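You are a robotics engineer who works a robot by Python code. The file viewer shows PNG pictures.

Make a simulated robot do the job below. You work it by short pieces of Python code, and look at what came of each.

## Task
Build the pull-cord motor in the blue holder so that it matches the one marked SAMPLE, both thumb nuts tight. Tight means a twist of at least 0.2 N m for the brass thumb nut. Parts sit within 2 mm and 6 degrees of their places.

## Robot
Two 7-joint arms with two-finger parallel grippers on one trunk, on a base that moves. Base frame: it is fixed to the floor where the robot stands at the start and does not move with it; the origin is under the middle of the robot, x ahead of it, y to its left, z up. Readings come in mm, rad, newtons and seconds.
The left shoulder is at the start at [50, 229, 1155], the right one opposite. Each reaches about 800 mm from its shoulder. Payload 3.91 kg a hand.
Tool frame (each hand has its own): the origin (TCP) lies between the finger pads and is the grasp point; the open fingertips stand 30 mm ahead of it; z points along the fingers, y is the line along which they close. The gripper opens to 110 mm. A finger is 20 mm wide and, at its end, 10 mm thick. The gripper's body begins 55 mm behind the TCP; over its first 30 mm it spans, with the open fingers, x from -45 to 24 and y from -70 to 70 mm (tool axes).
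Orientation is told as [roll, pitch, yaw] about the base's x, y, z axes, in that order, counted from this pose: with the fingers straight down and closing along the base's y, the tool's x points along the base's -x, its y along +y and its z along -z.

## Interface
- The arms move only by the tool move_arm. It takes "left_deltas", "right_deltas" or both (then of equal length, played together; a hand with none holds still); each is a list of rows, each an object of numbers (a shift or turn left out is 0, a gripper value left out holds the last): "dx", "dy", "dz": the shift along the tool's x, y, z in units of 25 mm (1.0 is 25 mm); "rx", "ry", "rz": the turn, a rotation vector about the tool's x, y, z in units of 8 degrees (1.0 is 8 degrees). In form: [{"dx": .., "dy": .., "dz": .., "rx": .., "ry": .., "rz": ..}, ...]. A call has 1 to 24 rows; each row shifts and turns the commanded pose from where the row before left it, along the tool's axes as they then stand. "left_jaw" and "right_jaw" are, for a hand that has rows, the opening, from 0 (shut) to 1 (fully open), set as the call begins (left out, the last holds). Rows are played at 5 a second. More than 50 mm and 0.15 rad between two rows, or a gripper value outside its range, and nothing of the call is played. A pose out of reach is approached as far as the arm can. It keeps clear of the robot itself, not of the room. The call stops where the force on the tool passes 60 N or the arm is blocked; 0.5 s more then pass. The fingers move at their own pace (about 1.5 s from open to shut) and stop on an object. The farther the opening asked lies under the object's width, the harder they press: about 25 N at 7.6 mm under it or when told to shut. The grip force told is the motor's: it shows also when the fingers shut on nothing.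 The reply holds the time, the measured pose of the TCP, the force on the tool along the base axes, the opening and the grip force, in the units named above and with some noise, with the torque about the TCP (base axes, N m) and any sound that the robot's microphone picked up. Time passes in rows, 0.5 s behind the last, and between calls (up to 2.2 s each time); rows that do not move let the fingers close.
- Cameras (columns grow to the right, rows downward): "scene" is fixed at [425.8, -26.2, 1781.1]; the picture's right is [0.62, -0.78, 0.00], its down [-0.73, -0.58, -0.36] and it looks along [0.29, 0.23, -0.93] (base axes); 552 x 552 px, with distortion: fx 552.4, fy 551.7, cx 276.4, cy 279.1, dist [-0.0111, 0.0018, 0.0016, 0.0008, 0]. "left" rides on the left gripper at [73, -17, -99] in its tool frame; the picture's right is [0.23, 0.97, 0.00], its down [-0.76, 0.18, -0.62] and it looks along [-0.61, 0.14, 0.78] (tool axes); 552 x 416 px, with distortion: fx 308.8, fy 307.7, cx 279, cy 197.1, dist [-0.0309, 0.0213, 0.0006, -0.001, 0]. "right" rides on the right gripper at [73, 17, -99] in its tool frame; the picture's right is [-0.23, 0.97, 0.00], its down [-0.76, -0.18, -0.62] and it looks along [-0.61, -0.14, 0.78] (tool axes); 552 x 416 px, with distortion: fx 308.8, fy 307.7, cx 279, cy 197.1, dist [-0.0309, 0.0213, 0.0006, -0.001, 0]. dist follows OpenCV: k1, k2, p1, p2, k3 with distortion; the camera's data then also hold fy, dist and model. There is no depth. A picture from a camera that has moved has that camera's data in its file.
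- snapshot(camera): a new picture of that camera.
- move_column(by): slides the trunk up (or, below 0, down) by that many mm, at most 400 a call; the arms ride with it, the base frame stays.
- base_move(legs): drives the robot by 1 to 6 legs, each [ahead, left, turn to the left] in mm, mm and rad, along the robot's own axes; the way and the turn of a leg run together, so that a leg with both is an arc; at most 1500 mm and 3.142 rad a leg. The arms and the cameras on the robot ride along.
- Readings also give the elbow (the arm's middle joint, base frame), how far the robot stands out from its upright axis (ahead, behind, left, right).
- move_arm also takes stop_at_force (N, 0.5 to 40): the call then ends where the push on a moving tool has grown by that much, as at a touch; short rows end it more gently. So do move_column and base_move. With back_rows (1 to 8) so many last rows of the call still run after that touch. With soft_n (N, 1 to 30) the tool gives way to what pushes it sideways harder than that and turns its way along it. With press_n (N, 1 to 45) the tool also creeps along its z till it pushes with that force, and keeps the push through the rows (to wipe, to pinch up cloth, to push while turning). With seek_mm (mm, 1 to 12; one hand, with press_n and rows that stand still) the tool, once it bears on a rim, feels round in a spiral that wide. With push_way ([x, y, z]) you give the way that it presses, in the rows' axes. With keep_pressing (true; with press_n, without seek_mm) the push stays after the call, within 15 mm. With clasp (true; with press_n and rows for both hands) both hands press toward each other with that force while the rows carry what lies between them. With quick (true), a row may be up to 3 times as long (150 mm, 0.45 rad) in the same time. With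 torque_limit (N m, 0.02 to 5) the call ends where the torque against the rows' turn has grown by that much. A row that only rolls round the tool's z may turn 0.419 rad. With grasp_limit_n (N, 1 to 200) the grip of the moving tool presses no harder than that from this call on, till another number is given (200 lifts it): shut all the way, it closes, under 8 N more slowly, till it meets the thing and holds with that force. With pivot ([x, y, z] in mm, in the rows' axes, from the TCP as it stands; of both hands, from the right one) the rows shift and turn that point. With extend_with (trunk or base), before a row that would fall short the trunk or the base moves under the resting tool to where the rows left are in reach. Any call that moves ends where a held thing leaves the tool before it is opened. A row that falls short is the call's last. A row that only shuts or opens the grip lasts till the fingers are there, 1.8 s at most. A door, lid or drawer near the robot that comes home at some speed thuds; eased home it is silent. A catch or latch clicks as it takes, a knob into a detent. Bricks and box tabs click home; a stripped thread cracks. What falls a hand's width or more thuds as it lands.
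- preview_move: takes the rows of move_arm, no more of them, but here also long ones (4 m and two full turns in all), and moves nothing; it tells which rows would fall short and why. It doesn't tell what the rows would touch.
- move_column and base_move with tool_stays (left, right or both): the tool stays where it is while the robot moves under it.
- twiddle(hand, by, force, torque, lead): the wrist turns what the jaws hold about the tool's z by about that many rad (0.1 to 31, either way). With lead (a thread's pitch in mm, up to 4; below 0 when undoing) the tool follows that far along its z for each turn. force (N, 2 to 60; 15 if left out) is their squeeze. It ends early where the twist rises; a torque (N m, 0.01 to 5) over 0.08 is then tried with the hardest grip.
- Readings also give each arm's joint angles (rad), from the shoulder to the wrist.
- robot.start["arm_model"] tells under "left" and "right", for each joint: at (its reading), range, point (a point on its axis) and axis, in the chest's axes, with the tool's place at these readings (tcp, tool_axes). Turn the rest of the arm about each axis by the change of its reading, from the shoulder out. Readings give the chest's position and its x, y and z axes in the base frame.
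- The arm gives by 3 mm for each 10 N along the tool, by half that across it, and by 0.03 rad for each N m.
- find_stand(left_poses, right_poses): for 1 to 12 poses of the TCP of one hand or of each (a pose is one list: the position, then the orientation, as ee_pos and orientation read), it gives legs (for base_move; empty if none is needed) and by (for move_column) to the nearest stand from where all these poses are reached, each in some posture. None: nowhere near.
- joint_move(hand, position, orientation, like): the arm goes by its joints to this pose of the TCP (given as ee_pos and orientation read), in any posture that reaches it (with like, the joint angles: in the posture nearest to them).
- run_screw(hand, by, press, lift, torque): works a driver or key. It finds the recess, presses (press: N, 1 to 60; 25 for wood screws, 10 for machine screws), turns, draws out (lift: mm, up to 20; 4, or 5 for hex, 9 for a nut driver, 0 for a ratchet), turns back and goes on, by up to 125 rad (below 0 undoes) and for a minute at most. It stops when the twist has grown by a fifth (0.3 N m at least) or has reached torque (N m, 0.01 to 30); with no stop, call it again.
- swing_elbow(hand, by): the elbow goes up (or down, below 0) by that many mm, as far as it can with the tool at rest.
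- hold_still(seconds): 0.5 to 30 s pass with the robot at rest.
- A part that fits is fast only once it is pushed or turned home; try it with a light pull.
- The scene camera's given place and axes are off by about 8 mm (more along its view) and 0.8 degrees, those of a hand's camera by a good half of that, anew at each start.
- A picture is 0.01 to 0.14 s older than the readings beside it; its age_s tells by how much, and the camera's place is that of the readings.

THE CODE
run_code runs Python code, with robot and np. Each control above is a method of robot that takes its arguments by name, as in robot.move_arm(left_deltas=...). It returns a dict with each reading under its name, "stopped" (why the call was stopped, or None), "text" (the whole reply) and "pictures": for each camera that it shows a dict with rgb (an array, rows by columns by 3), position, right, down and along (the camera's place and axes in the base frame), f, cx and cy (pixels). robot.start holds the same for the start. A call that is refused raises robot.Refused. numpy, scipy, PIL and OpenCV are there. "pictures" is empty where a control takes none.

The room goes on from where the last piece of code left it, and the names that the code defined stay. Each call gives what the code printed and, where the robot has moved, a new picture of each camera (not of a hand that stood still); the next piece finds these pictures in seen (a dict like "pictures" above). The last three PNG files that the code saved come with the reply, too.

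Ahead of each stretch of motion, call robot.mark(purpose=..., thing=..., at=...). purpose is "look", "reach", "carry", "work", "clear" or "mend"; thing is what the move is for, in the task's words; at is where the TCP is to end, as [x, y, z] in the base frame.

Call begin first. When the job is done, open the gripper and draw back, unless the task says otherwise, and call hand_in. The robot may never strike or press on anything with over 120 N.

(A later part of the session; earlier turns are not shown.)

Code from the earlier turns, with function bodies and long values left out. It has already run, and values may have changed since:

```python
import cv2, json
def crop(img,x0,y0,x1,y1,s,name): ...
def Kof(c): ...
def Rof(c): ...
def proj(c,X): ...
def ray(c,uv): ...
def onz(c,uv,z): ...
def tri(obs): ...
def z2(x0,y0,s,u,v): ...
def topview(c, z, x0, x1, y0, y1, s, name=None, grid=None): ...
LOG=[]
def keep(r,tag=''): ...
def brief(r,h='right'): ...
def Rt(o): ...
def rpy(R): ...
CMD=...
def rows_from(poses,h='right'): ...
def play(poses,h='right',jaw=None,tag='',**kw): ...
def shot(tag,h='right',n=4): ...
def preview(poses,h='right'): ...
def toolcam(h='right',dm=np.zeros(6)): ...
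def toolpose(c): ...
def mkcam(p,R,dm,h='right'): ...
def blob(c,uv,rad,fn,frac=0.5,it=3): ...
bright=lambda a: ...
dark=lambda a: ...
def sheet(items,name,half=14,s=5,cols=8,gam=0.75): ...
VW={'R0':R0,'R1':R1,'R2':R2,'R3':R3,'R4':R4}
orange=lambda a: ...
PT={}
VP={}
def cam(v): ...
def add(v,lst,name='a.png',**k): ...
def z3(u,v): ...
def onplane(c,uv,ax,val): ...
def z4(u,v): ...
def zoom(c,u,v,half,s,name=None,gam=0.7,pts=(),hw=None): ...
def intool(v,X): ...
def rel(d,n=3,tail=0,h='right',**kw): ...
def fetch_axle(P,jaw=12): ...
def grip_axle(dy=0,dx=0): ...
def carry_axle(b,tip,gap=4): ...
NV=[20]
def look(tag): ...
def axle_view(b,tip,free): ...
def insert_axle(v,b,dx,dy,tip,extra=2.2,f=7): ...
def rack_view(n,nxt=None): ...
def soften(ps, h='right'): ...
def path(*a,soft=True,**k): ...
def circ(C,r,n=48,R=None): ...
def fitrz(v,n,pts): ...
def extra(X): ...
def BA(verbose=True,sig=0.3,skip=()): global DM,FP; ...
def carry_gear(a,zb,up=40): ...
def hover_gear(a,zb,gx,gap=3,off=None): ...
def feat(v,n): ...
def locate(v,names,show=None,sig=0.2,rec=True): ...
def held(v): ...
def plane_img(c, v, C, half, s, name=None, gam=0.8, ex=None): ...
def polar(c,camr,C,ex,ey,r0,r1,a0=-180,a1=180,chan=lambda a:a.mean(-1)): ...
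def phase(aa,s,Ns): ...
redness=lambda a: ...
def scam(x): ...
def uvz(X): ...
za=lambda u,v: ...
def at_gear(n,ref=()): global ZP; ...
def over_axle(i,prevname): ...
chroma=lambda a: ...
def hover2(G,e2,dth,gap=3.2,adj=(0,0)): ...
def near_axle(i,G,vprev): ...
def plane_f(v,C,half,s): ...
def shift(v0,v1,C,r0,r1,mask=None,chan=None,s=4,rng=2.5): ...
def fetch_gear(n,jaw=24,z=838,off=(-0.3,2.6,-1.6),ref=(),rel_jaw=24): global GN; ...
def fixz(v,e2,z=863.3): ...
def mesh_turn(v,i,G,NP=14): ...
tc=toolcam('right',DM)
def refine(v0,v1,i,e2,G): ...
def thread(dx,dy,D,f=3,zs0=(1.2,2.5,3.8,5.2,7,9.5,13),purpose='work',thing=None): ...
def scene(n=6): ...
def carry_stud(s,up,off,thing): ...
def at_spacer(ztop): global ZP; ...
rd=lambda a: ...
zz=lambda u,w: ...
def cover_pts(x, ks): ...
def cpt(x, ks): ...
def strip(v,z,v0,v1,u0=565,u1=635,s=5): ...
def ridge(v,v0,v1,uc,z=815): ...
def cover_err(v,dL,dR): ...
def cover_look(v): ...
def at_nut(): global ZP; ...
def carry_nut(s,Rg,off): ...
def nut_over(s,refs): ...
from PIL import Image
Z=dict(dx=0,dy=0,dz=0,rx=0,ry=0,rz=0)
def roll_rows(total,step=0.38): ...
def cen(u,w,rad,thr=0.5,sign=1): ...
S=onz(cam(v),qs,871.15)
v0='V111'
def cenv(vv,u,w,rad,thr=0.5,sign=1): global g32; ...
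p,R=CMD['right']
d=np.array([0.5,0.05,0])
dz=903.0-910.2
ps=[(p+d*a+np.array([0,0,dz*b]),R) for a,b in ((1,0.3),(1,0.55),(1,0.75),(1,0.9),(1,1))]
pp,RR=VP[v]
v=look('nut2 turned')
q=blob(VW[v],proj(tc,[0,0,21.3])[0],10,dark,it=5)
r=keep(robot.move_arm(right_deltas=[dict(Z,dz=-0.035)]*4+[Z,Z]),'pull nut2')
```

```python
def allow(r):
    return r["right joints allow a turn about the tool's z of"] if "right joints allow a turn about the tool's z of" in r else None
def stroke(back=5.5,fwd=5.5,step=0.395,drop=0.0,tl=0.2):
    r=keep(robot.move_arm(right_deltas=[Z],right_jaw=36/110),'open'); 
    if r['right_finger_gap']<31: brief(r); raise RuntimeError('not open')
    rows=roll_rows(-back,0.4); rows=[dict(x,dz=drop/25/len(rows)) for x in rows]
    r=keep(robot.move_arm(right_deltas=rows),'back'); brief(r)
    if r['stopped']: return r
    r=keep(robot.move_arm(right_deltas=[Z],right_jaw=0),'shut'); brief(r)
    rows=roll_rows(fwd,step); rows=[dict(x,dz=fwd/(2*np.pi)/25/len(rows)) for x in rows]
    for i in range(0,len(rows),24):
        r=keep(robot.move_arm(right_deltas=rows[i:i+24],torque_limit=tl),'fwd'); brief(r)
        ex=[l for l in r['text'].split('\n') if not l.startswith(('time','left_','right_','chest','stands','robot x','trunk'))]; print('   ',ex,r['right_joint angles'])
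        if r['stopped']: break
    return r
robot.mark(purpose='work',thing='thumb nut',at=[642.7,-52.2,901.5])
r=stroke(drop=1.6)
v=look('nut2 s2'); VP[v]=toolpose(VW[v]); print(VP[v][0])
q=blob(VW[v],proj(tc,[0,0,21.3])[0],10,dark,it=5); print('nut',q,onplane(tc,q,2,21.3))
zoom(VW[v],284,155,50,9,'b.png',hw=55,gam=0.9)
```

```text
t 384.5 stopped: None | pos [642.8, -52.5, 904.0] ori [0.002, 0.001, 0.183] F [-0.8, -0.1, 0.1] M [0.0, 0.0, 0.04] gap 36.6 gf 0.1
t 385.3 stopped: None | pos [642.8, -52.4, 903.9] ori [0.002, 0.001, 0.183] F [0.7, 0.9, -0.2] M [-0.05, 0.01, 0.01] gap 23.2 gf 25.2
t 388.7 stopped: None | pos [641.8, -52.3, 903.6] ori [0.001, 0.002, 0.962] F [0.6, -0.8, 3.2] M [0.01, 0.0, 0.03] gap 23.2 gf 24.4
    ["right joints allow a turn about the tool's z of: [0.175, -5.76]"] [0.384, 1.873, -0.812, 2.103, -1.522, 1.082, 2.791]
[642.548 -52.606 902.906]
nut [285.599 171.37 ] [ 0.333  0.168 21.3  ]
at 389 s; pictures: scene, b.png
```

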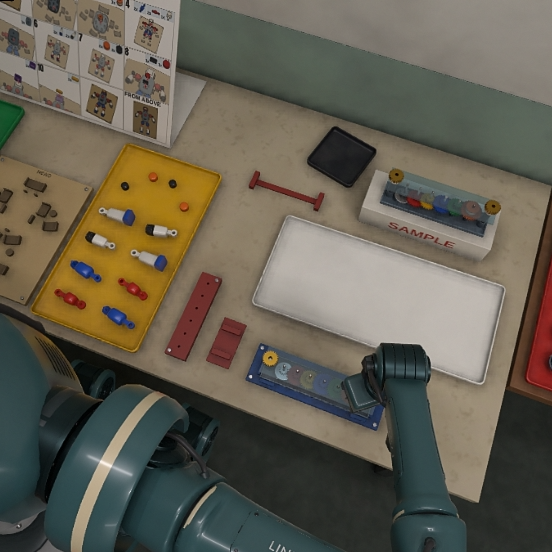

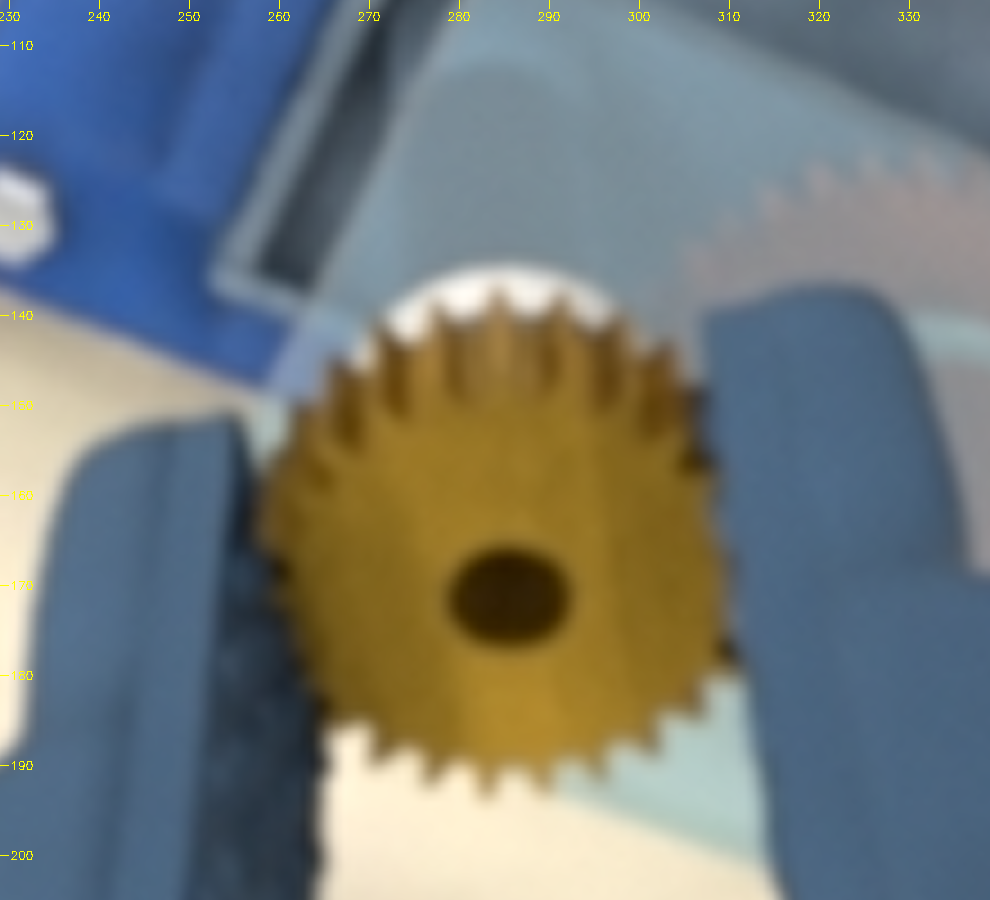

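```python
r=stroke(drop=1.0)
v=look('nut2 s3'); VP[v]=toolpose(VW[v]); print(VP[v][0])
q=blob(VW[v],proj(tc,[0,0,21.3])[0],10,dark,it=5); print('nut',q,onplane(tc,q,2,21.3))
zoom(VW[v],284,155,50,9,'b.png',hw=55,gam=0.9)
```

```text
t 392.5 stopped: None | pos [642.3, -52.4, 900.5] ori [0.0, 0.0, 0.184] F [0.2, -0.2, 0.1] M [0.02, 0.01, 0.0] gap 36.2 gf 0.0
t 393.0 stopped: None | pos [642.2, -52.3, 900.6] ori [-0.001, 0.0, 0.181] F [0.0, 0.6, 0.8] M [0.03, 0.04, -0.04] gap 22.4 gf 24.7
t 396.4 stopped: None | pos [643.6, -52.1, 900.7] ori [-0.002, -0.002, 0.96] F [-1.2, -0.3, 0.1] M [-0.01, 0.03, 0.04] gap 22.3 gf 25.0
    ["right joints allow a turn about the tool's z of: [0.175, -5.76]"] [0.379, 1.868, -0.82, 2.101, -1.534, 1.07, 2.8]
[643.238 -51.462 900.74 ]
nut [285.786 174.796] [-1.583 -0.169 21.3  ]
at 396 s; pictures: scene, right, b.png
```

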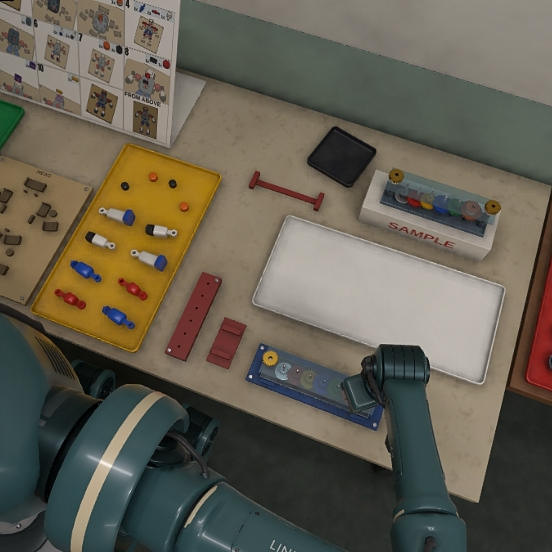

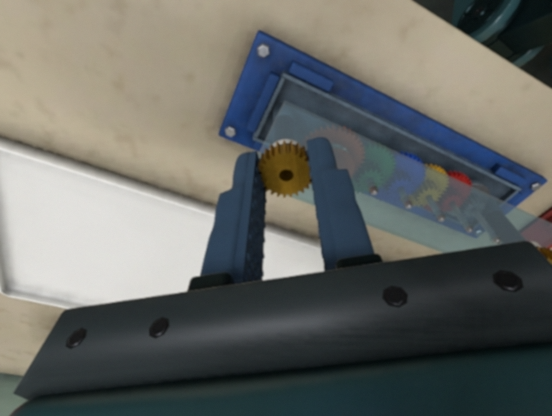

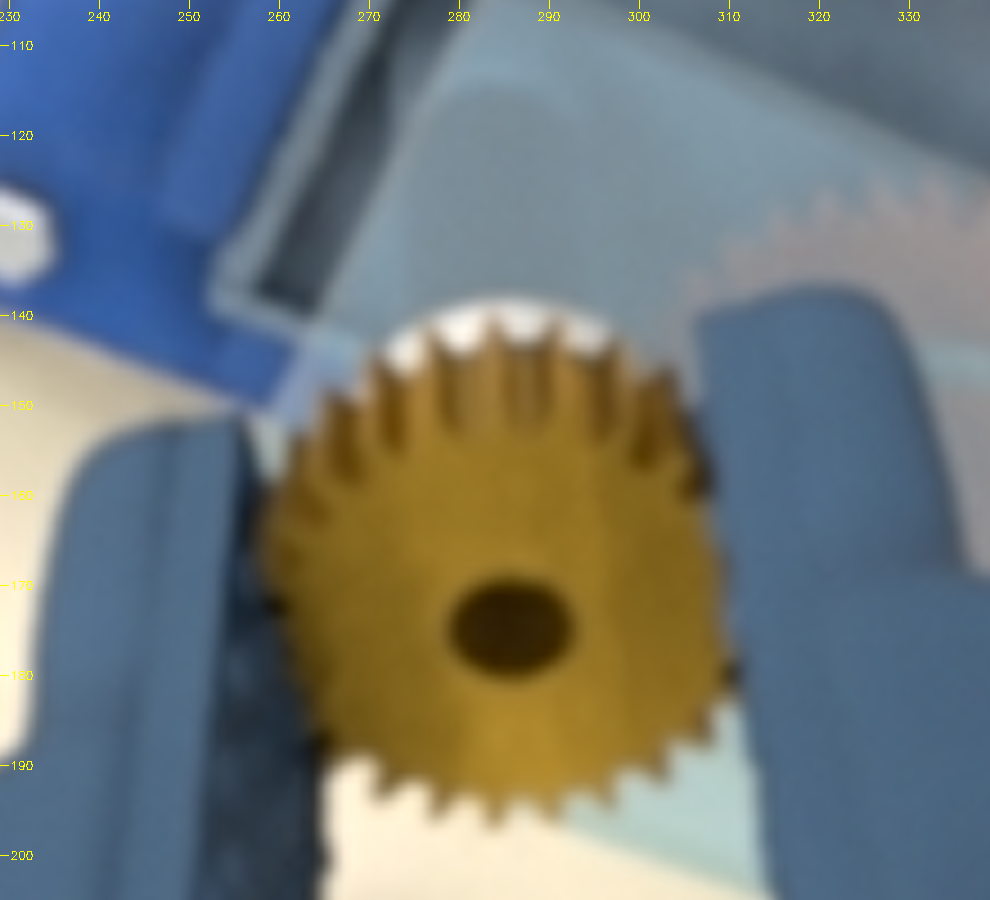

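```python
r=stroke(drop=0.0,step=0.24,tl=0.2)
v=look('nut2 s4'); VP[v]=toolpose(VW[v]); print(VP[v][0])
q=blob(VW[v],proj(tc,[0,0,21.3])[0],10,dark,it=5); print('nut',q,onplane(tc,q,2,21.3))
zoom(VW[v],284,155,50,9,'b.png',hw=55,gam=0.9)
```

```text
t 400.2 stopped: None | pos [643.9, -51.8, 901.0] ori [0.0, -0.001, 0.18] F [0.2, 1.1, 0.6] M [-0.03, 0.0, -0.01] gap 36.5 gf 0.1
t 400.9 stopped: None | pos [643.8, -51.7, 901.0] ori [0.0, -0.001, 0.18] F [0.8, 1.4, -0.1] M [-0.02, 0.0, -0.01] gap 23.2 gf 25.0
t 405.9 stopped: None | pos [643.3, -52.3, 899.7] ori [-0.001, -0.001, 0.963] F [0.9, 1.6, 0.2] M [0.02, -0.07, 0.0] gap 23.1 gf 25.3
    ["right joints allow a turn about the tool's z of: [0.175, -5.76]"] [0.361, 1.876, -0.806, 2.103, -1.525, 1.059, 2.793]
[643.298 -52.08  899.348]
nut [285.581 173.778] [-0.994 -0.136 21.3  ]
at 406 s; pictures: scene, b.png
```

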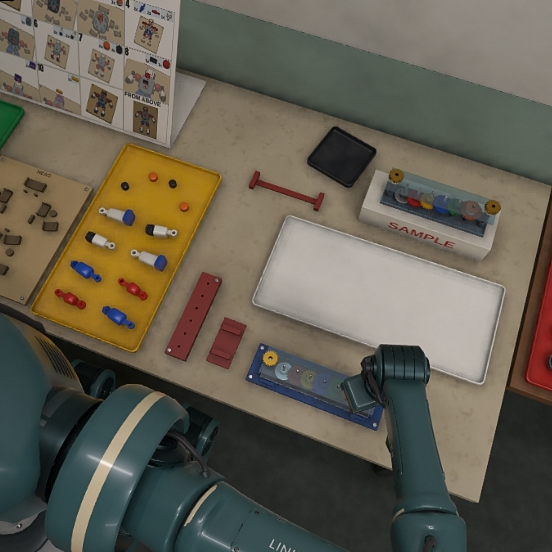

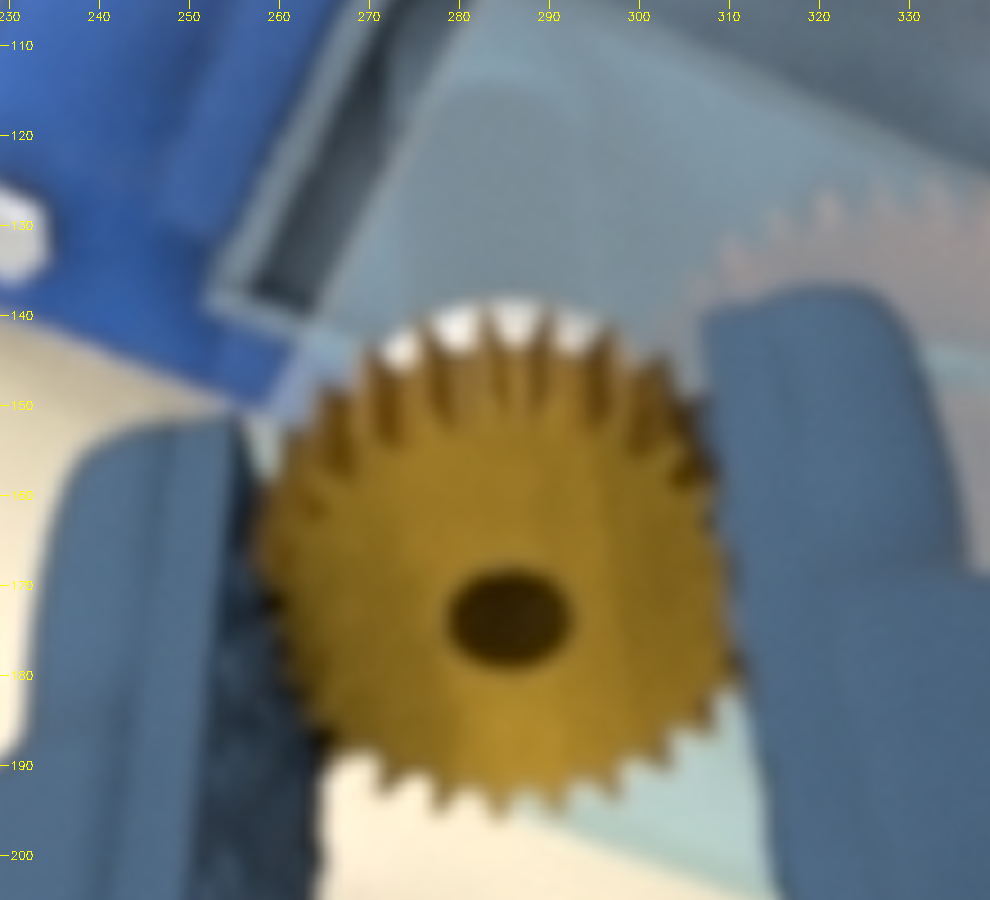

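```python
r=stroke(drop=0.0,step=0.23,tl=0.2)
v=look('nut2 s5'); VP[v]=toolpose(VW[v]); print(VP[v][0])
q=blob(VW[v],proj(tc,[0,0,21.3])[0],10,dark,it=5); print('nut',q,onplane(tc,q,2,21.3))
zoom(VW[v],284,155,50,9,'b.png',hw=55,gam=0.9)
```

```text
t 409.9 stopped: None | pos [643.2, -52.0, 900.0] ori [0.002, -0.001, 0.184] F [-0.3, -0.2, 0.2] M [0.03, 0.06, -0.01] gap 36.2 gf 0.1
t 410.4 stopped: None | pos [643.1, -52.4, 900.0] ori [0.002, -0.001, 0.18] F [-0.2, -1.0, -0.1] M [0.03, 0.04, -0.04] gap 22.8 gf 25.1
t 415.4 stopped: stopped in row 22 (right hand): the torque grew by the amount asked; the commanded pose is now the measured one | pos [643.3, -52.1, 899.3] ori [0.002, 0.0, 1.657] F [-0.3, -0.4, 0.2] M [0.02, -0.03, -0.21] gap 22.5 gf 25.4
    ["right joints allow a turn about the tool's z of: [0.873, -5.061]", 'stopped in row 22 (right hand): the torque grew by the amount asked; the commanded pose is now the measured one'] [0.375, 1.857, -0.822, 2.098, -1.545, 1.068, 2.107]
[643.541 -51.711 898.772]
nut [285.548 173.795] [-1.    -0.154 21.3  ]
at 415 s; pictures: scene, right, b.png
```

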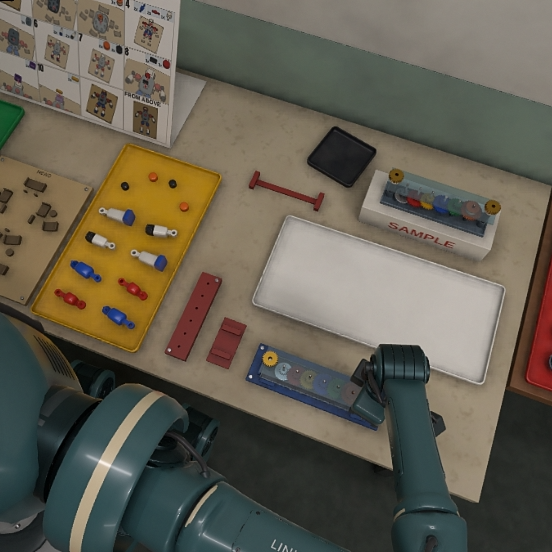

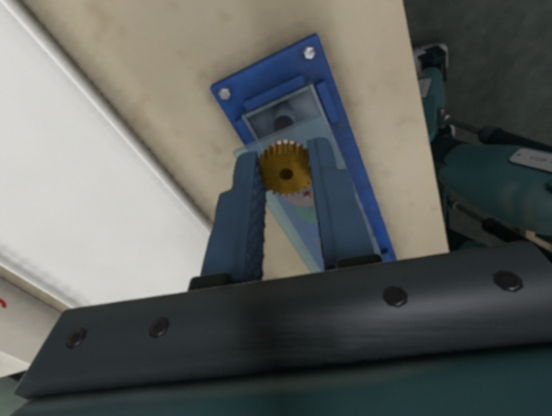

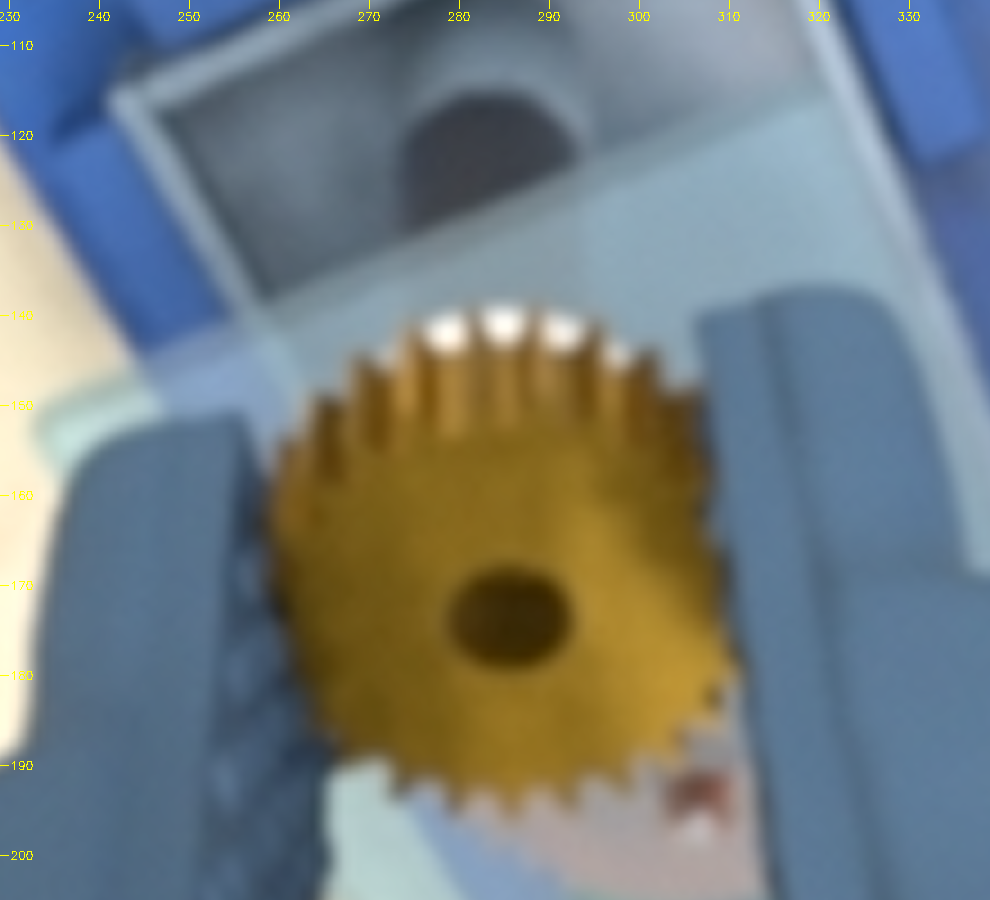

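```python
r=keep(robot.move_arm(right_deltas=roll_rows(0.12,0.0301)),'snug nut2'); brief(r)
print([l for l in r['text'].split('\n') if not l.startswith(('time','left_','chest','stands','robot x','trunk'))])
```

```text
t 417.0 stopped: None | pos [641.4, -51.8, 898.5] ori [0.003, 0.002, 1.551] F [-1.0, 0.3, 0.2] M [-0.06, -0.05, 0.17] gap 22.5 gf 24.8
['right_ee_pos: [641.4, -51.8, 898.5]', 'right_orientation: [0.003, 0.002, 1.551]', 'right_ft_force: [-1.0, 0.3, 0.2]', 'right_moment: [-0.06, -0.05, 0.17]', 'right_finger_gap: 22.5', 'right_gripper_force: 24.8', 'right_joint angles: [0.374, 1.861, -0.822, 2.1, -1.543, 1.068, 2.211]', 'right_elbow: [416.9, -184.2, 1233.2]', "right joints allow a turn about the tool's z of: [0.698, -5.236]"]
at 417 s; pictures: scene, right
```

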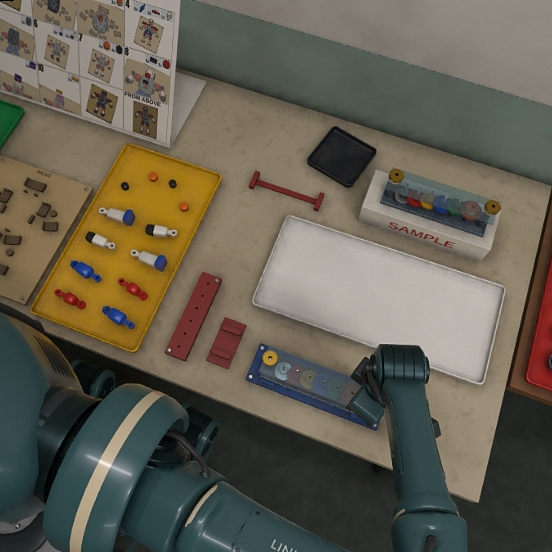

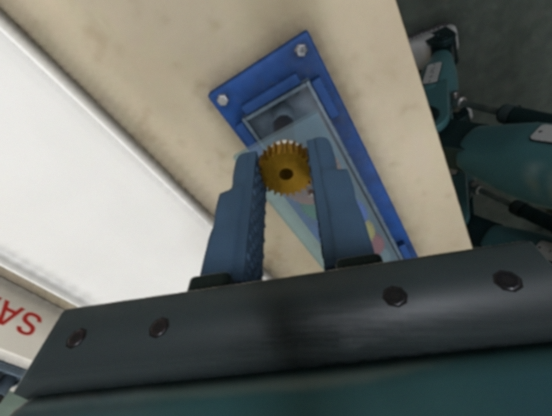

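```python
va=look('snug a')
r=keep(robot.move_arm(right_deltas=roll_rows(0.09,0.0301)),'snug nut2 b'); brief(r)
print([l for l in r['text'].split('\n') if not l.startswith(('time','left_','chest','stands','robot x','trunk'))])
vb=look('snug b')
a=zoom(VW[va],286,168,36,9,hw=36,gam=0.9); b=zoom(VW[vb],286,168,36,9,hw=36,gam=0.9)
Image.fromarray(np.hstack([a,b])).save('b.png')
```

```text
t 417.9 stopped: None | pos [641.3, -51.9, 899.0] ori [0.002, 0.001, 1.468] F [-0.6, -0.2, 0.1] M [0.0, 0.02, 0.32] gap 23.0 gf 25.1
['right_ee_pos: [641.3, -51.9, 899.0]', 'right_orientation: [0.002, 0.001, 1.468]', 'right_ft_force: [-0.6, -0.2, 0.1]', 'right_moment: [0.0, 0.02, 0.32]', 'right_finger_gap: 23.0', 'right_gripper_force: 25.1', 'right_joint angles: [0.372, 1.861, -0.82, 2.101, -1.543, 1.068, 2.297]', 'right_elbow: [414.9, -190.5, 1234.9]', "right joints allow a turn about the tool's z of: [0.698, -5.236]"]
at 418 s; pictures: scene, right, b.png
```

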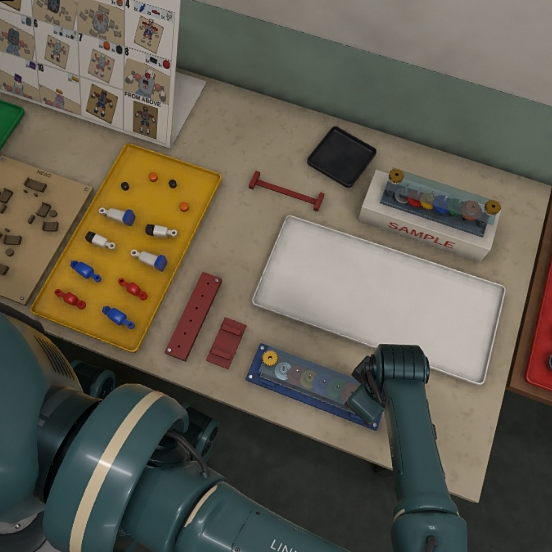

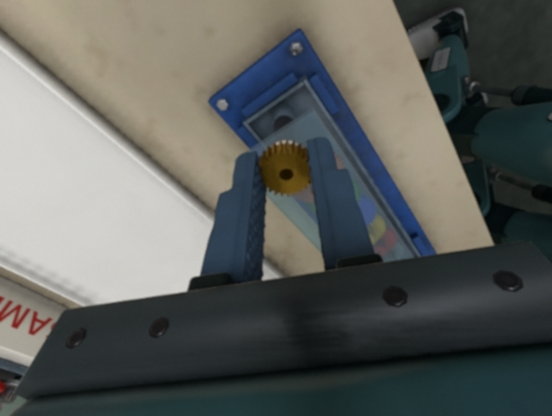

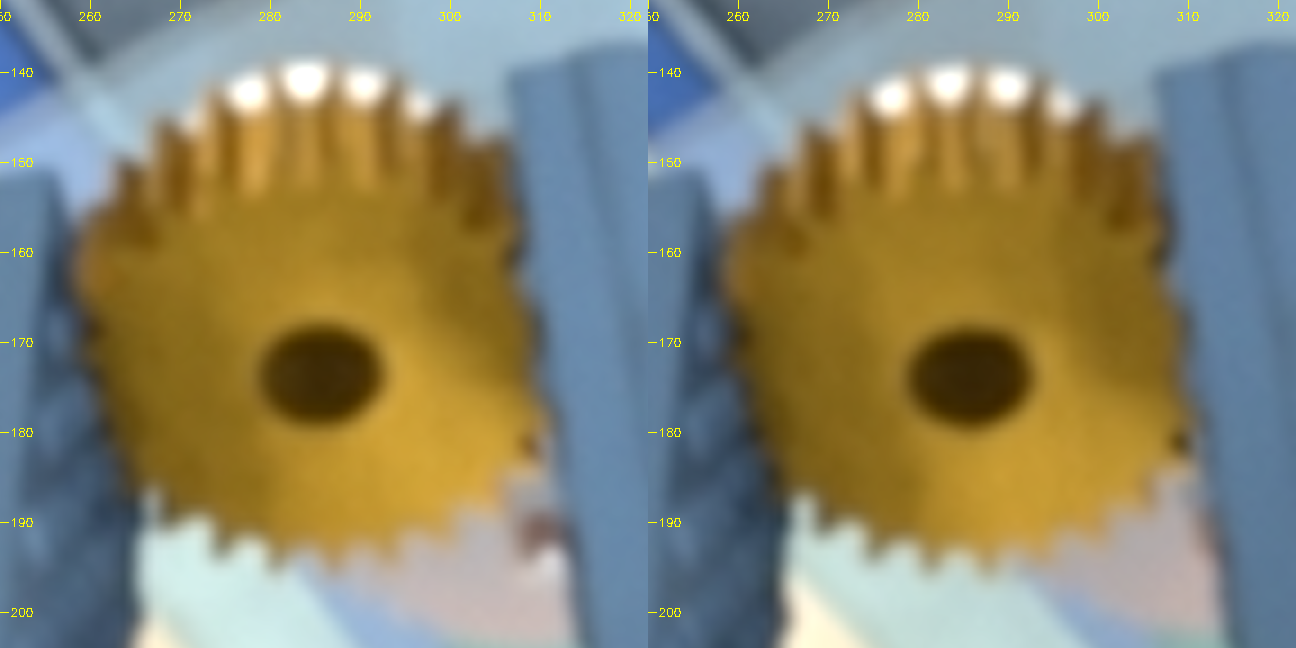

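```python
r=keep(robot.hold_still(seconds=0.5),'hold'); brief(r)
vc=look('snug c')
def phase(img_c,zt=21.0,hole=None,show=False):
    im=img_c['f32'] if 'f32' in img_c else img_c['rgb'].astype(np.float32)
    cc=dict(img_c,f32=im)
    q=blob(cc,[285.7,174],10,dark,it=5); g=onplane(tc,q,2,zt)
    out=[]
    for a0,a1,zz,rr in ((np.pi-0.6,np.pi+0.6,zt,12.2),(-0.55,0.55,zt+11.5,12.3)):
        an=np.linspace(a0,a1,200); P=np.c_[g[0]+rr*np.cos(an),g[1]+rr*np.sin(an),np.full(200,zz)]
        uv=proj(tc,P).astype(np.float32); s=cv2.remap(im,uv[None,:,0],uv[None,:,1],cv2.INTER_CUBIC)[0]
        s=s[:,2]/(s.sum(1)+1e-6); s=s-np.polyval(np.polyfit(an,s,2),an); w=np.hanning(200)
        z=(s*w*np.exp(-24j*an)).sum(); out.append((round(float(-np.angle(z)/24),4),round(float(abs(z)),2)))
    return out
def findlog(tag): return [r for t,r in LOG if t==tag][-1]
print('nut1')
print(' before',VW['V107'].get('orientation'),rpy(VP['V107'][1])[2],phase(VW['V107'],20.5))
for t in ('grip nut1 test','test nut1','open nut1'):
    rr=findlog(t)
    if 'right' in rr['pictures']: print(' ',t,rr['right_orientation'][2],phase(rr['pictures']['right'],20.5))
    else: print(' ',t,'no picture')
print('nut2')
for vv in ('V%d'%(NV[0]-3),va,vb,vc): print(' ',vv,rpy(toolpose(VW[vv])[1])[2],phase(VW[vv]))
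```

```text
t 418.4 stopped: None | pos [641.4, -52.0, 898.7] ori [0.001, 0.002, 1.464] F [-0.9, -0.9, -0.4] M [0.04, -0.02, 0.22] gap 23.0 gf 25.3
nut1
 before None -2.2298689489673666 [(-0.0528, 1.3), (0.0424, 0.19)]
  grip nut1 test no picture
  test nut1 no picture
  open nut1 no picture
nut2
  V118 1.656739438735046 [(0.0846, 1.49), (-0.0644, 0.32)]
  V119 1.5511630324269372 [(0.0247, 1.38), (-0.0981, 0.35)]
  V120 1.46766832681026 [(0.014, 1.32), (0.1251, 0.39)]
  V121 1.4639335397671598 [(0.0131, 1.33), (0.1224, 0.42)]
at 418 s; pictures: scene
```

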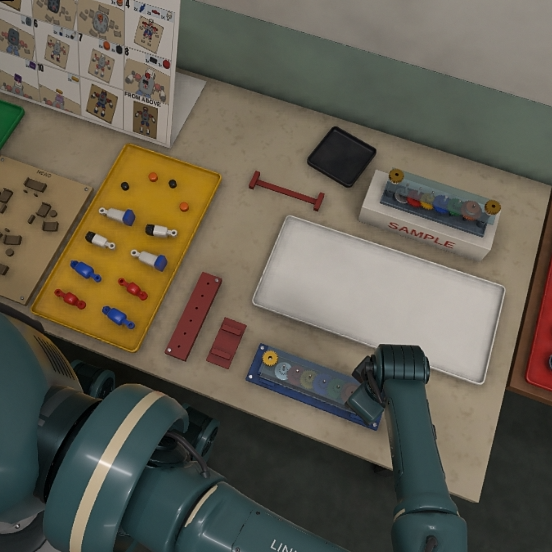

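```python
r=keep(robot.move_arm(right_deltas=roll_rows(0.15,0.0301)+[Z,Z]),'snug nut2 c'); brief(r)
print([l for l in r['text'].split('\n') if not l.startswith(('time','left_','chest','stands','robot x','trunk'))])
vd=look('snug d'); print(rpy(toolpose(VW[vd])[1])[2],phase(VW[vd]))
a=zoom(VW[vc],286,168,36,9,hw=36,gam=0.9); b=zoom(VW[vd],286,168,36,9,hw=36,gam=0.9)
Image.fromarray(np.hstack([a,b])).save('b.png')
```

```text
t 419.8 stopped: None | pos [643.2, -52.6, 899.6] ori [0.005, -0.002, 1.307] F [-0.3, -0.9, -0.5] M [-0.02, 0.03, 0.17] gap 23.3 gf 25.2
['right_ee_pos: [643.2, -52.6, 899.6]', 'right_orientation: [0.005, -0.002, 1.307]', 'right_ft_force: [-0.3, -0.9, -0.5]', 'right_mean force: [-0.71, 0.43, 0.22]', 'right_moment: [-0.02, 0.03, 0.17]', 'right_finger_gap: 23.3', 'right_gripper_force: 25.2', 'right_joint angles: [0.37, 1.862, -0.82, 2.098, -1.536, 1.065, 2.45]', 'right_elbow: [416.7, -186.1, 1231.6]', "right joints allow a turn about the tool's z of: [0.524, -5.411]"]
1.307720987658053 [(-0.1228, 1.58), (-0.02, 0.38)]
at 420 s; pictures: scene, right, b.png
```

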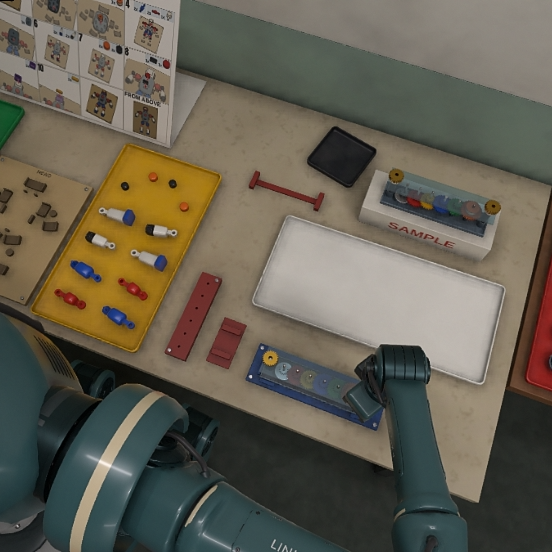

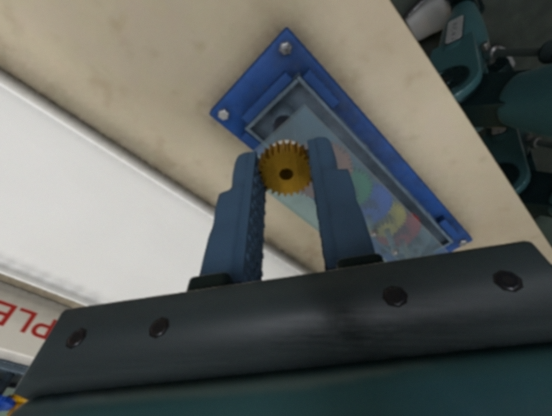

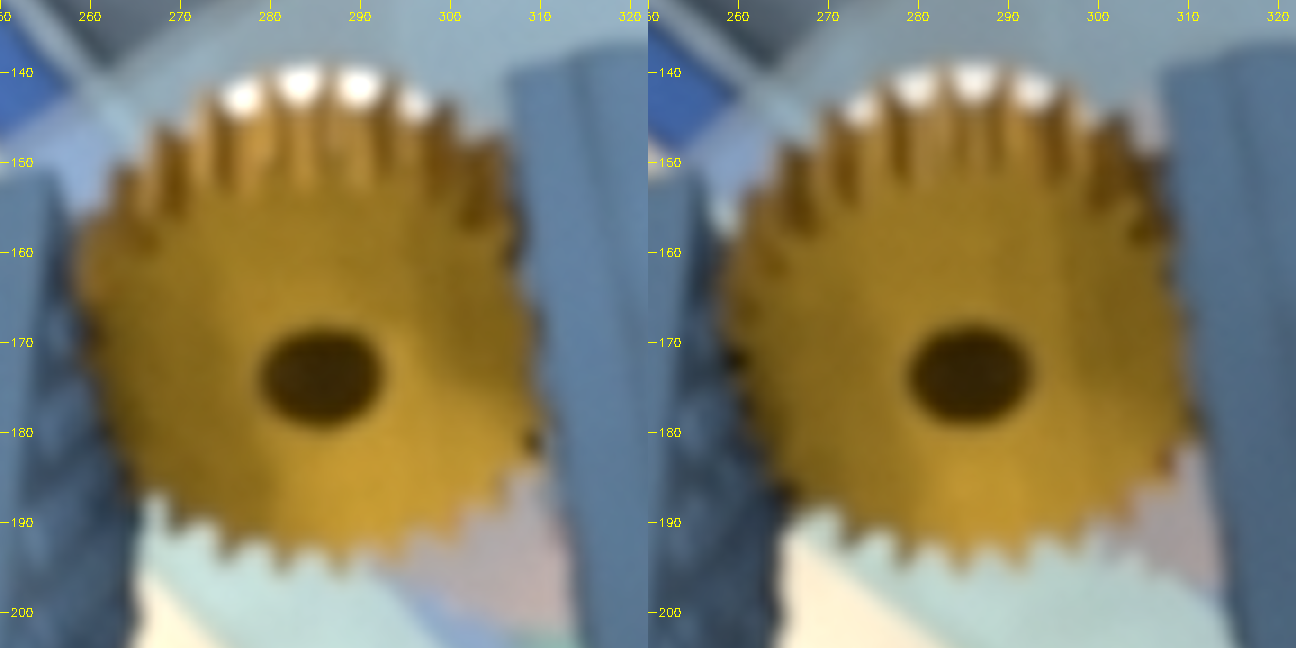

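```python
r=keep(robot.move_arm(right_deltas=[Z],right_jaw=0,grasp_limit_n=42),'harder'); brief(r)
if r['right_gripper_force']>32:
    ve=look('snug e'); print(rpy(toolpose(VW[ve])[1])[2],phase(VW[ve]))
    r=keep(robot.move_arm(right_deltas=roll_rows(0.10,0.0251)),'snug nut2 d'); brief(r)
    print([l for l in r['text'].split('\n') if not l.startswith(('time','left_','right_','chest','stands','robot x','trunk'))])
    vf=look('snug f'); print(rpy(toolpose(VW[vf])[1])[2],phase(VW[vf]))
else: print(r['text'])
```

```text
t 420.1 stopped: None | pos [643.1, -52.6, 899.6] ori [0.005, 0.001, 1.306] F [-1.1, -0.6, -0.1] M [0.03, -0.03, 0.16] gap 23.3 gf 25.2
time: 420.1
left_ee_pos: [554.2, 788.7, 1122.8]
left_orientation: [-0.001, 0.0, 0.267]
left_ft_force: [0.3, -0.4, -0.3]
left_mean force: [-0.37, 0.3, 0.4]
left_moment: [-0.01, -0.03, -0.02]
left_finger_gap: 110.2
left_gripper_force: 0.1
left_joint angles: [-0.44, 2.168, 0.539, 1.707, 2.103, -1.52, 0.412]
left_elbow: [258.3, 814.5, 1318.0]
right_ee_pos: [643.1, -52.6, 899.6]
right_orientation: [0.005, 0.001, 1.306]
right_ft_force: [-1.1, -0.6, -0.1]
right_mean force: [-0.48, -0.69, 0.01]
right_moment: [0.03, -0.03, 0.16]
right_finger_gap: 23.3
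right_gripper_force: 25.2
right_joint angles: [0.37, 1.862, -0.82, 2.098, -1.536, 1.065, 2.45]
right_elbow: [416.7, -186.1, 1231.6]
right joints allow a turn about the tool's z of: [0.524, -5.411]
trunk travel left (down, up): [-380.0, 123.0]
robot x, y, heading: [241.4, 317.1, 0.263]
stands out: [471.0, 295.0, 551.0, 593.0]
chest position: [243.5, 313.3, 1160.1]
chest axes: [[0.9646, 0.2636, 0.0], [-0.2636, 0.9646, 0.0001], [0.0, -0.0001, 1.0]]
at 420 s; pictures: scene
```

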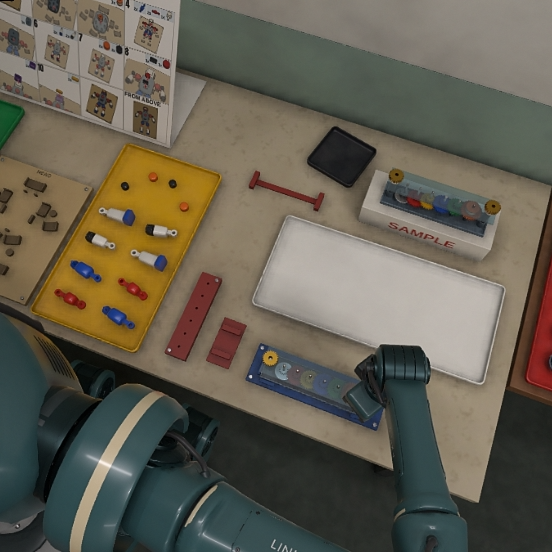

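```python
rows=[dict(Z,rz=a/np.radians(8)) for a in (0.14,0.14,0.09,0.05)]
r=keep(robot.move_arm(right_deltas=rows,grasp_limit_n=200),'snug nut2 e'); brief(r)
print([l for l in r['text'].split('\n') if not l.startswith(('time','left_','right_','chest','stands','robot x','trunk'))])
vf=look('snug f'); print(rpy(toolpose(VW[vf])[1])[2],phase(VW[vf]))
a=zoom(VW[vd],286,168,36,9,hw=36,gam=0.9); b=zoom(VW[vf],286,168,36,9,hw=36,gam=0.9)
Image.fromarray(np.hstack([a,b])).save('b.png')
```

```text
t 421.3 stopped: None | pos [643.3, -52.2, 899.7] ori [0.005, -0.002, 0.89] F [-0.1, 0.0, 0.4] M [-0.01, 0.01, 0.25] gap 22.7 gf 24.7
["right joints allow a turn about the tool's z of: [0.0, -5.76]"]
0.8898080715009751 [(-0.0294, 1.5), (0.0689, 0.36)]
at 421 s; pictures: scene, right, b.png
```

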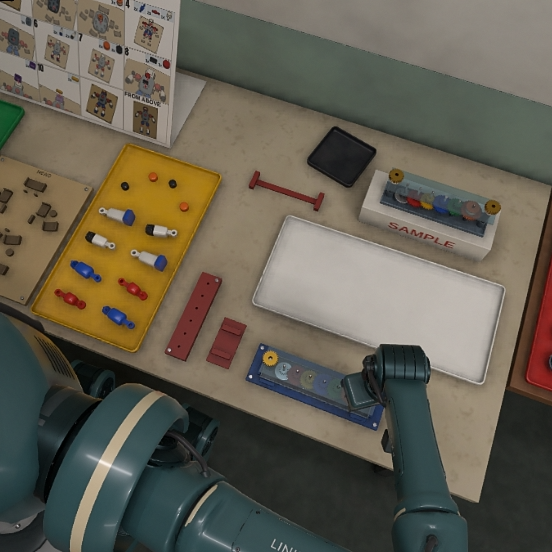

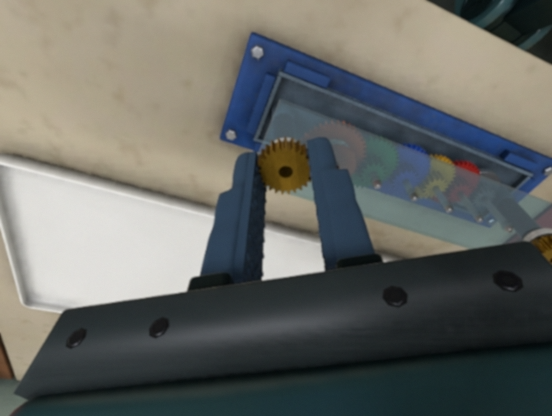

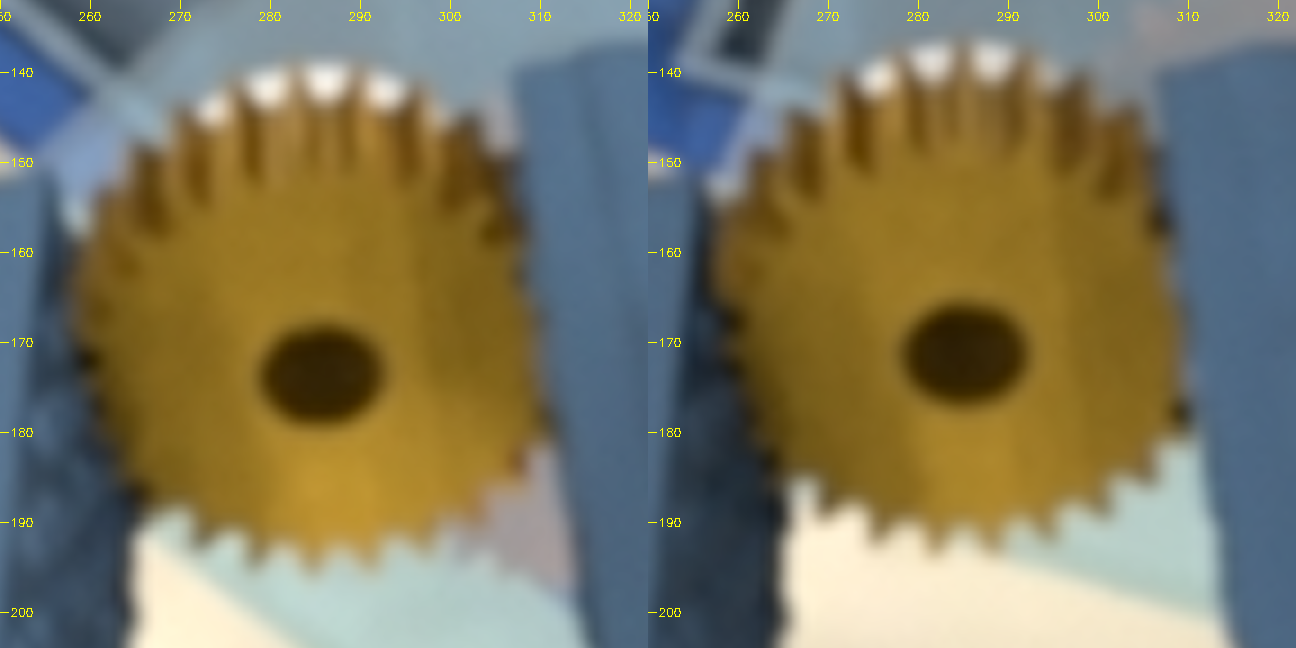

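```python
r=LOG[-1][1]
CMD['right']=[np.array([643.2,-52.2,899.6]),Rt([0.004,-0.001,0.889])]
p,R=CMD['right']
RN=Rt([0,0,2.29]); tg=np.array([591.8,117.5,899.3])
ps=path([[p[0],p[1],935],[tg[0],tg[1],935],tg],RN,blend=22,vmax=30,rot_span=(0.10,0.88),wmax=0.148)
for q,Q in ps: print(np.round(q,1),np.round(rpy(Q),3))
preview(ps)
```

```text
[643.2 -52.2 905.5] [ 0.004 -0.001  0.889]
[643.2 -52.1 919.7] [ 0.004 -0.001  0.889]
[640.1 -42.  933.3] [ 0.004 -0.001  1.005]
[634.8 -24.5 935. ] [ 0.003 -0.001  1.147]
[629.5  -6.9 935. ] [ 0.003 -0.001  1.288]
[624.2  10.7 935. ] [ 0.002 -0.001  1.43 ]
[618.8  28.3 935. ] [ 0.002 -0.001  1.571]
[613.5  45.9 935. ] [ 0.001 -0.001  1.713]
[608.2  63.5 935. ] [ 0.001 -0.001  1.854]
[602.8  81.1 935. ] [ 0.001 -0.001  1.996]
[597.5  98.7 934.9] [ 0.    -0.     2.138]
[592.7 114.5 928.1] [ 0.    -0.     2.279]
[591.8 117.5 912.8] [0.   0.   2.29]
[591.8 117.5 903. ] [0.   0.   2.29]
[591.8 117.5 900.6] [0.   0.   2.29]
[591.8 117.5 899.6] [0.   0.   2.29]
[591.8 117.5 899.3] [0.   0.   2.29]
every row is in reach
at 421 s; pictures: scene
```

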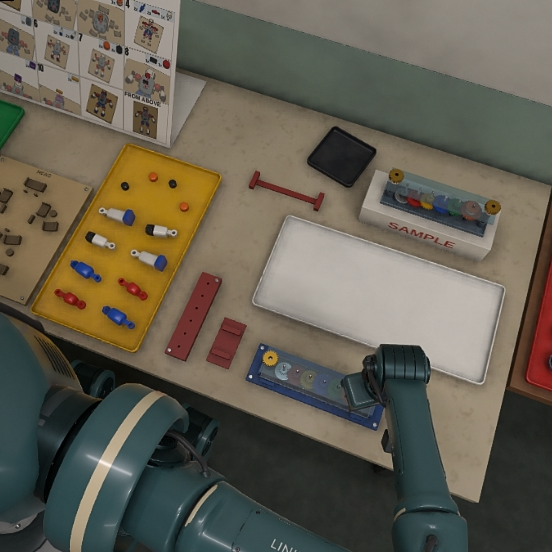

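```python
robot.mark(purpose='clear',thing='thumb nut',at=[643.2,-52.2,935.0])
r=keep(robot.move_arm(right_deltas=[Z],right_jaw=38/110),'open nut2'); brief(r)
if r['right_finger_gap']>32:
    vo=look('nut2 released'); print(rpy(toolpose(VW[vo])[1])[2],phase(VW[vo]))
    robot.mark(purpose='reach',thing='thumb nut',at=[591.8,117.5,899.3])
    r=play(ps,tag='to nut1 again')
    v=look('nut1 again'); VP[v]=toolpose(VW[v]); print(VP[v][0],rpy(VP[v][1]),phase(VW[v],20.5))
    q=blob(VW[v],proj(tc,[0,0,20.5])[0],10,dark,it=5); print('nut',q,onplane(tc,q,2,VP[v][0][2]-878.8))
    zoom(VW[v],284,155,50,9,'b.png',hw=55,gam=0.9)
```

```text
t 422.2 stopped: None | pos [643.4, -52.2, 899.8] ori [0.005, 0.004, 0.888] F [-0.1, 0.2, -0.2] M [0.02, -0.04, -0.01] gap 37.8 gf 0.0
0.8879431017247038 [(-0.0303, 1.41), (0.0649, 0.37)]
t 426.0 stopped: None | pos [592.9, 117.6, 897.2] ori [0.002, 0.004, 2.288] F [-0.4, -0.1, 0.7] M [-0.01, 0.0, 0.02] gap 37.8 gf 0.1
   cmd [591.8 117.5 899.3] [0.0, 0.0, 2.29] meas-cmd [ 1.1  0.1 -2.1] q [0.384, 1.26, -0.602, 2.428, -1.911, 1.662, 2.112]
    ["right joints allow a turn about the tool's z of: [1.047, -5.061]"]
[592.814 117.479 897.25 ] [0.001 0.004 2.289] [(-0.0219, 0.89), (0.0588, 0.08)]
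nut [285.874 173.547] [ 1.014  0.386 18.45 ]
at 426 s; pictures: scene, right, b.png
```

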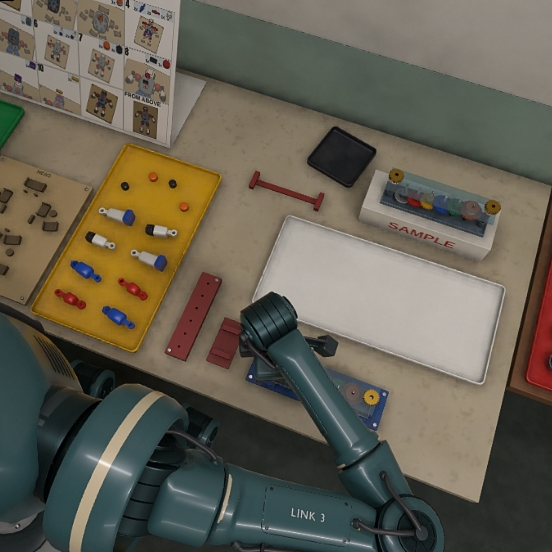

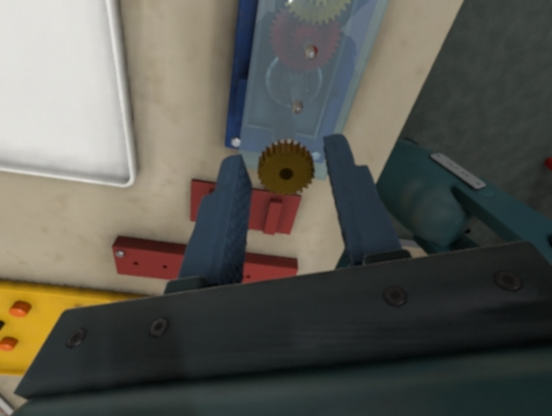

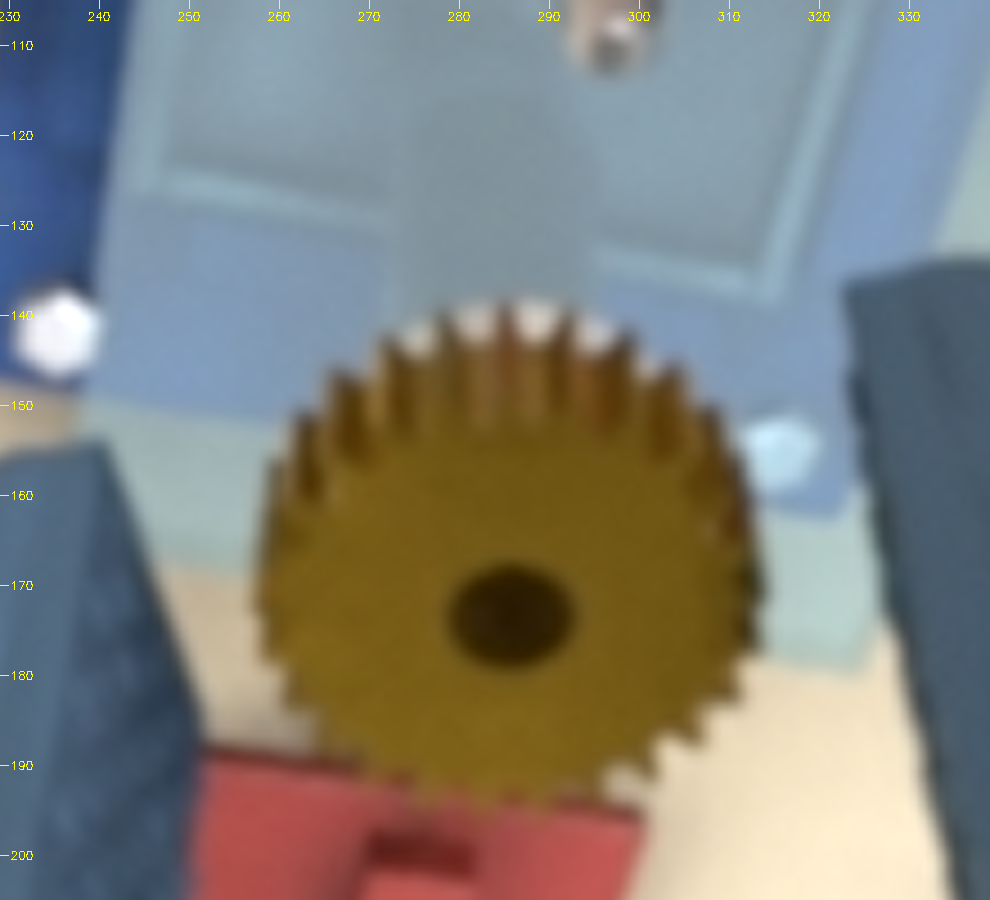

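```python
robot.mark(purpose='work',thing='thumb nut',at=[592.8,117.5,897.3])
r=keep(robot.move_arm(right_deltas=[Z],right_jaw=0),'grip nut1 c'); brief(r)
v1=look('n1 a'); print(rpy(toolpose(VW[v1])[1])[2],phase(VW[v1],19.5))
r=keep(robot.move_arm(right_deltas=roll_rows(0.13,0.0331)),'snug nut1'); brief(r)
print([l for l in r['text'].split('\n') if not l.startswith(('time','left_','right_','chest','stands','robot x','trunk'))])
v2=look('n1 b'); print(rpy(toolpose(VW[v2])[1])[2],phase(VW[v2],19.5))
a=zoom(VW[v1],286,168,36,9,hw=36,gam=0.9); b=zoom(VW[v2],286,168,36,9,hw=36,gam=0.9)
Image.fromarray(np.hstack([a,b])).save('b.png')
```

```text
t 426.8 stopped: None | pos [590.7, 116.4, 899.7] ori [0.0, 0.004, 2.288] F [0.2, 0.1, 0.8] M [-0.02, -0.03, 0.01] gap 22.6 gf 24.9
2.288966193407998 [(-0.0298, 0.9), (0.0567, 0.08)]
t 427.9 stopped: None | pos [591.1, 118.0, 898.8] ori [0.008, 0.001, 2.161] F [0.4, 1.0, 0.4] M [0.04, -0.04, 0.25] gap 23.5 gf 25.1
["right joints allow a turn about the tool's z of: [0.873, -5.236]"]
2.162803303489227 [(0.1294, 0.67), (-0.0635, 0.25)]
at 428 s; pictures: scene, right, b.png
```

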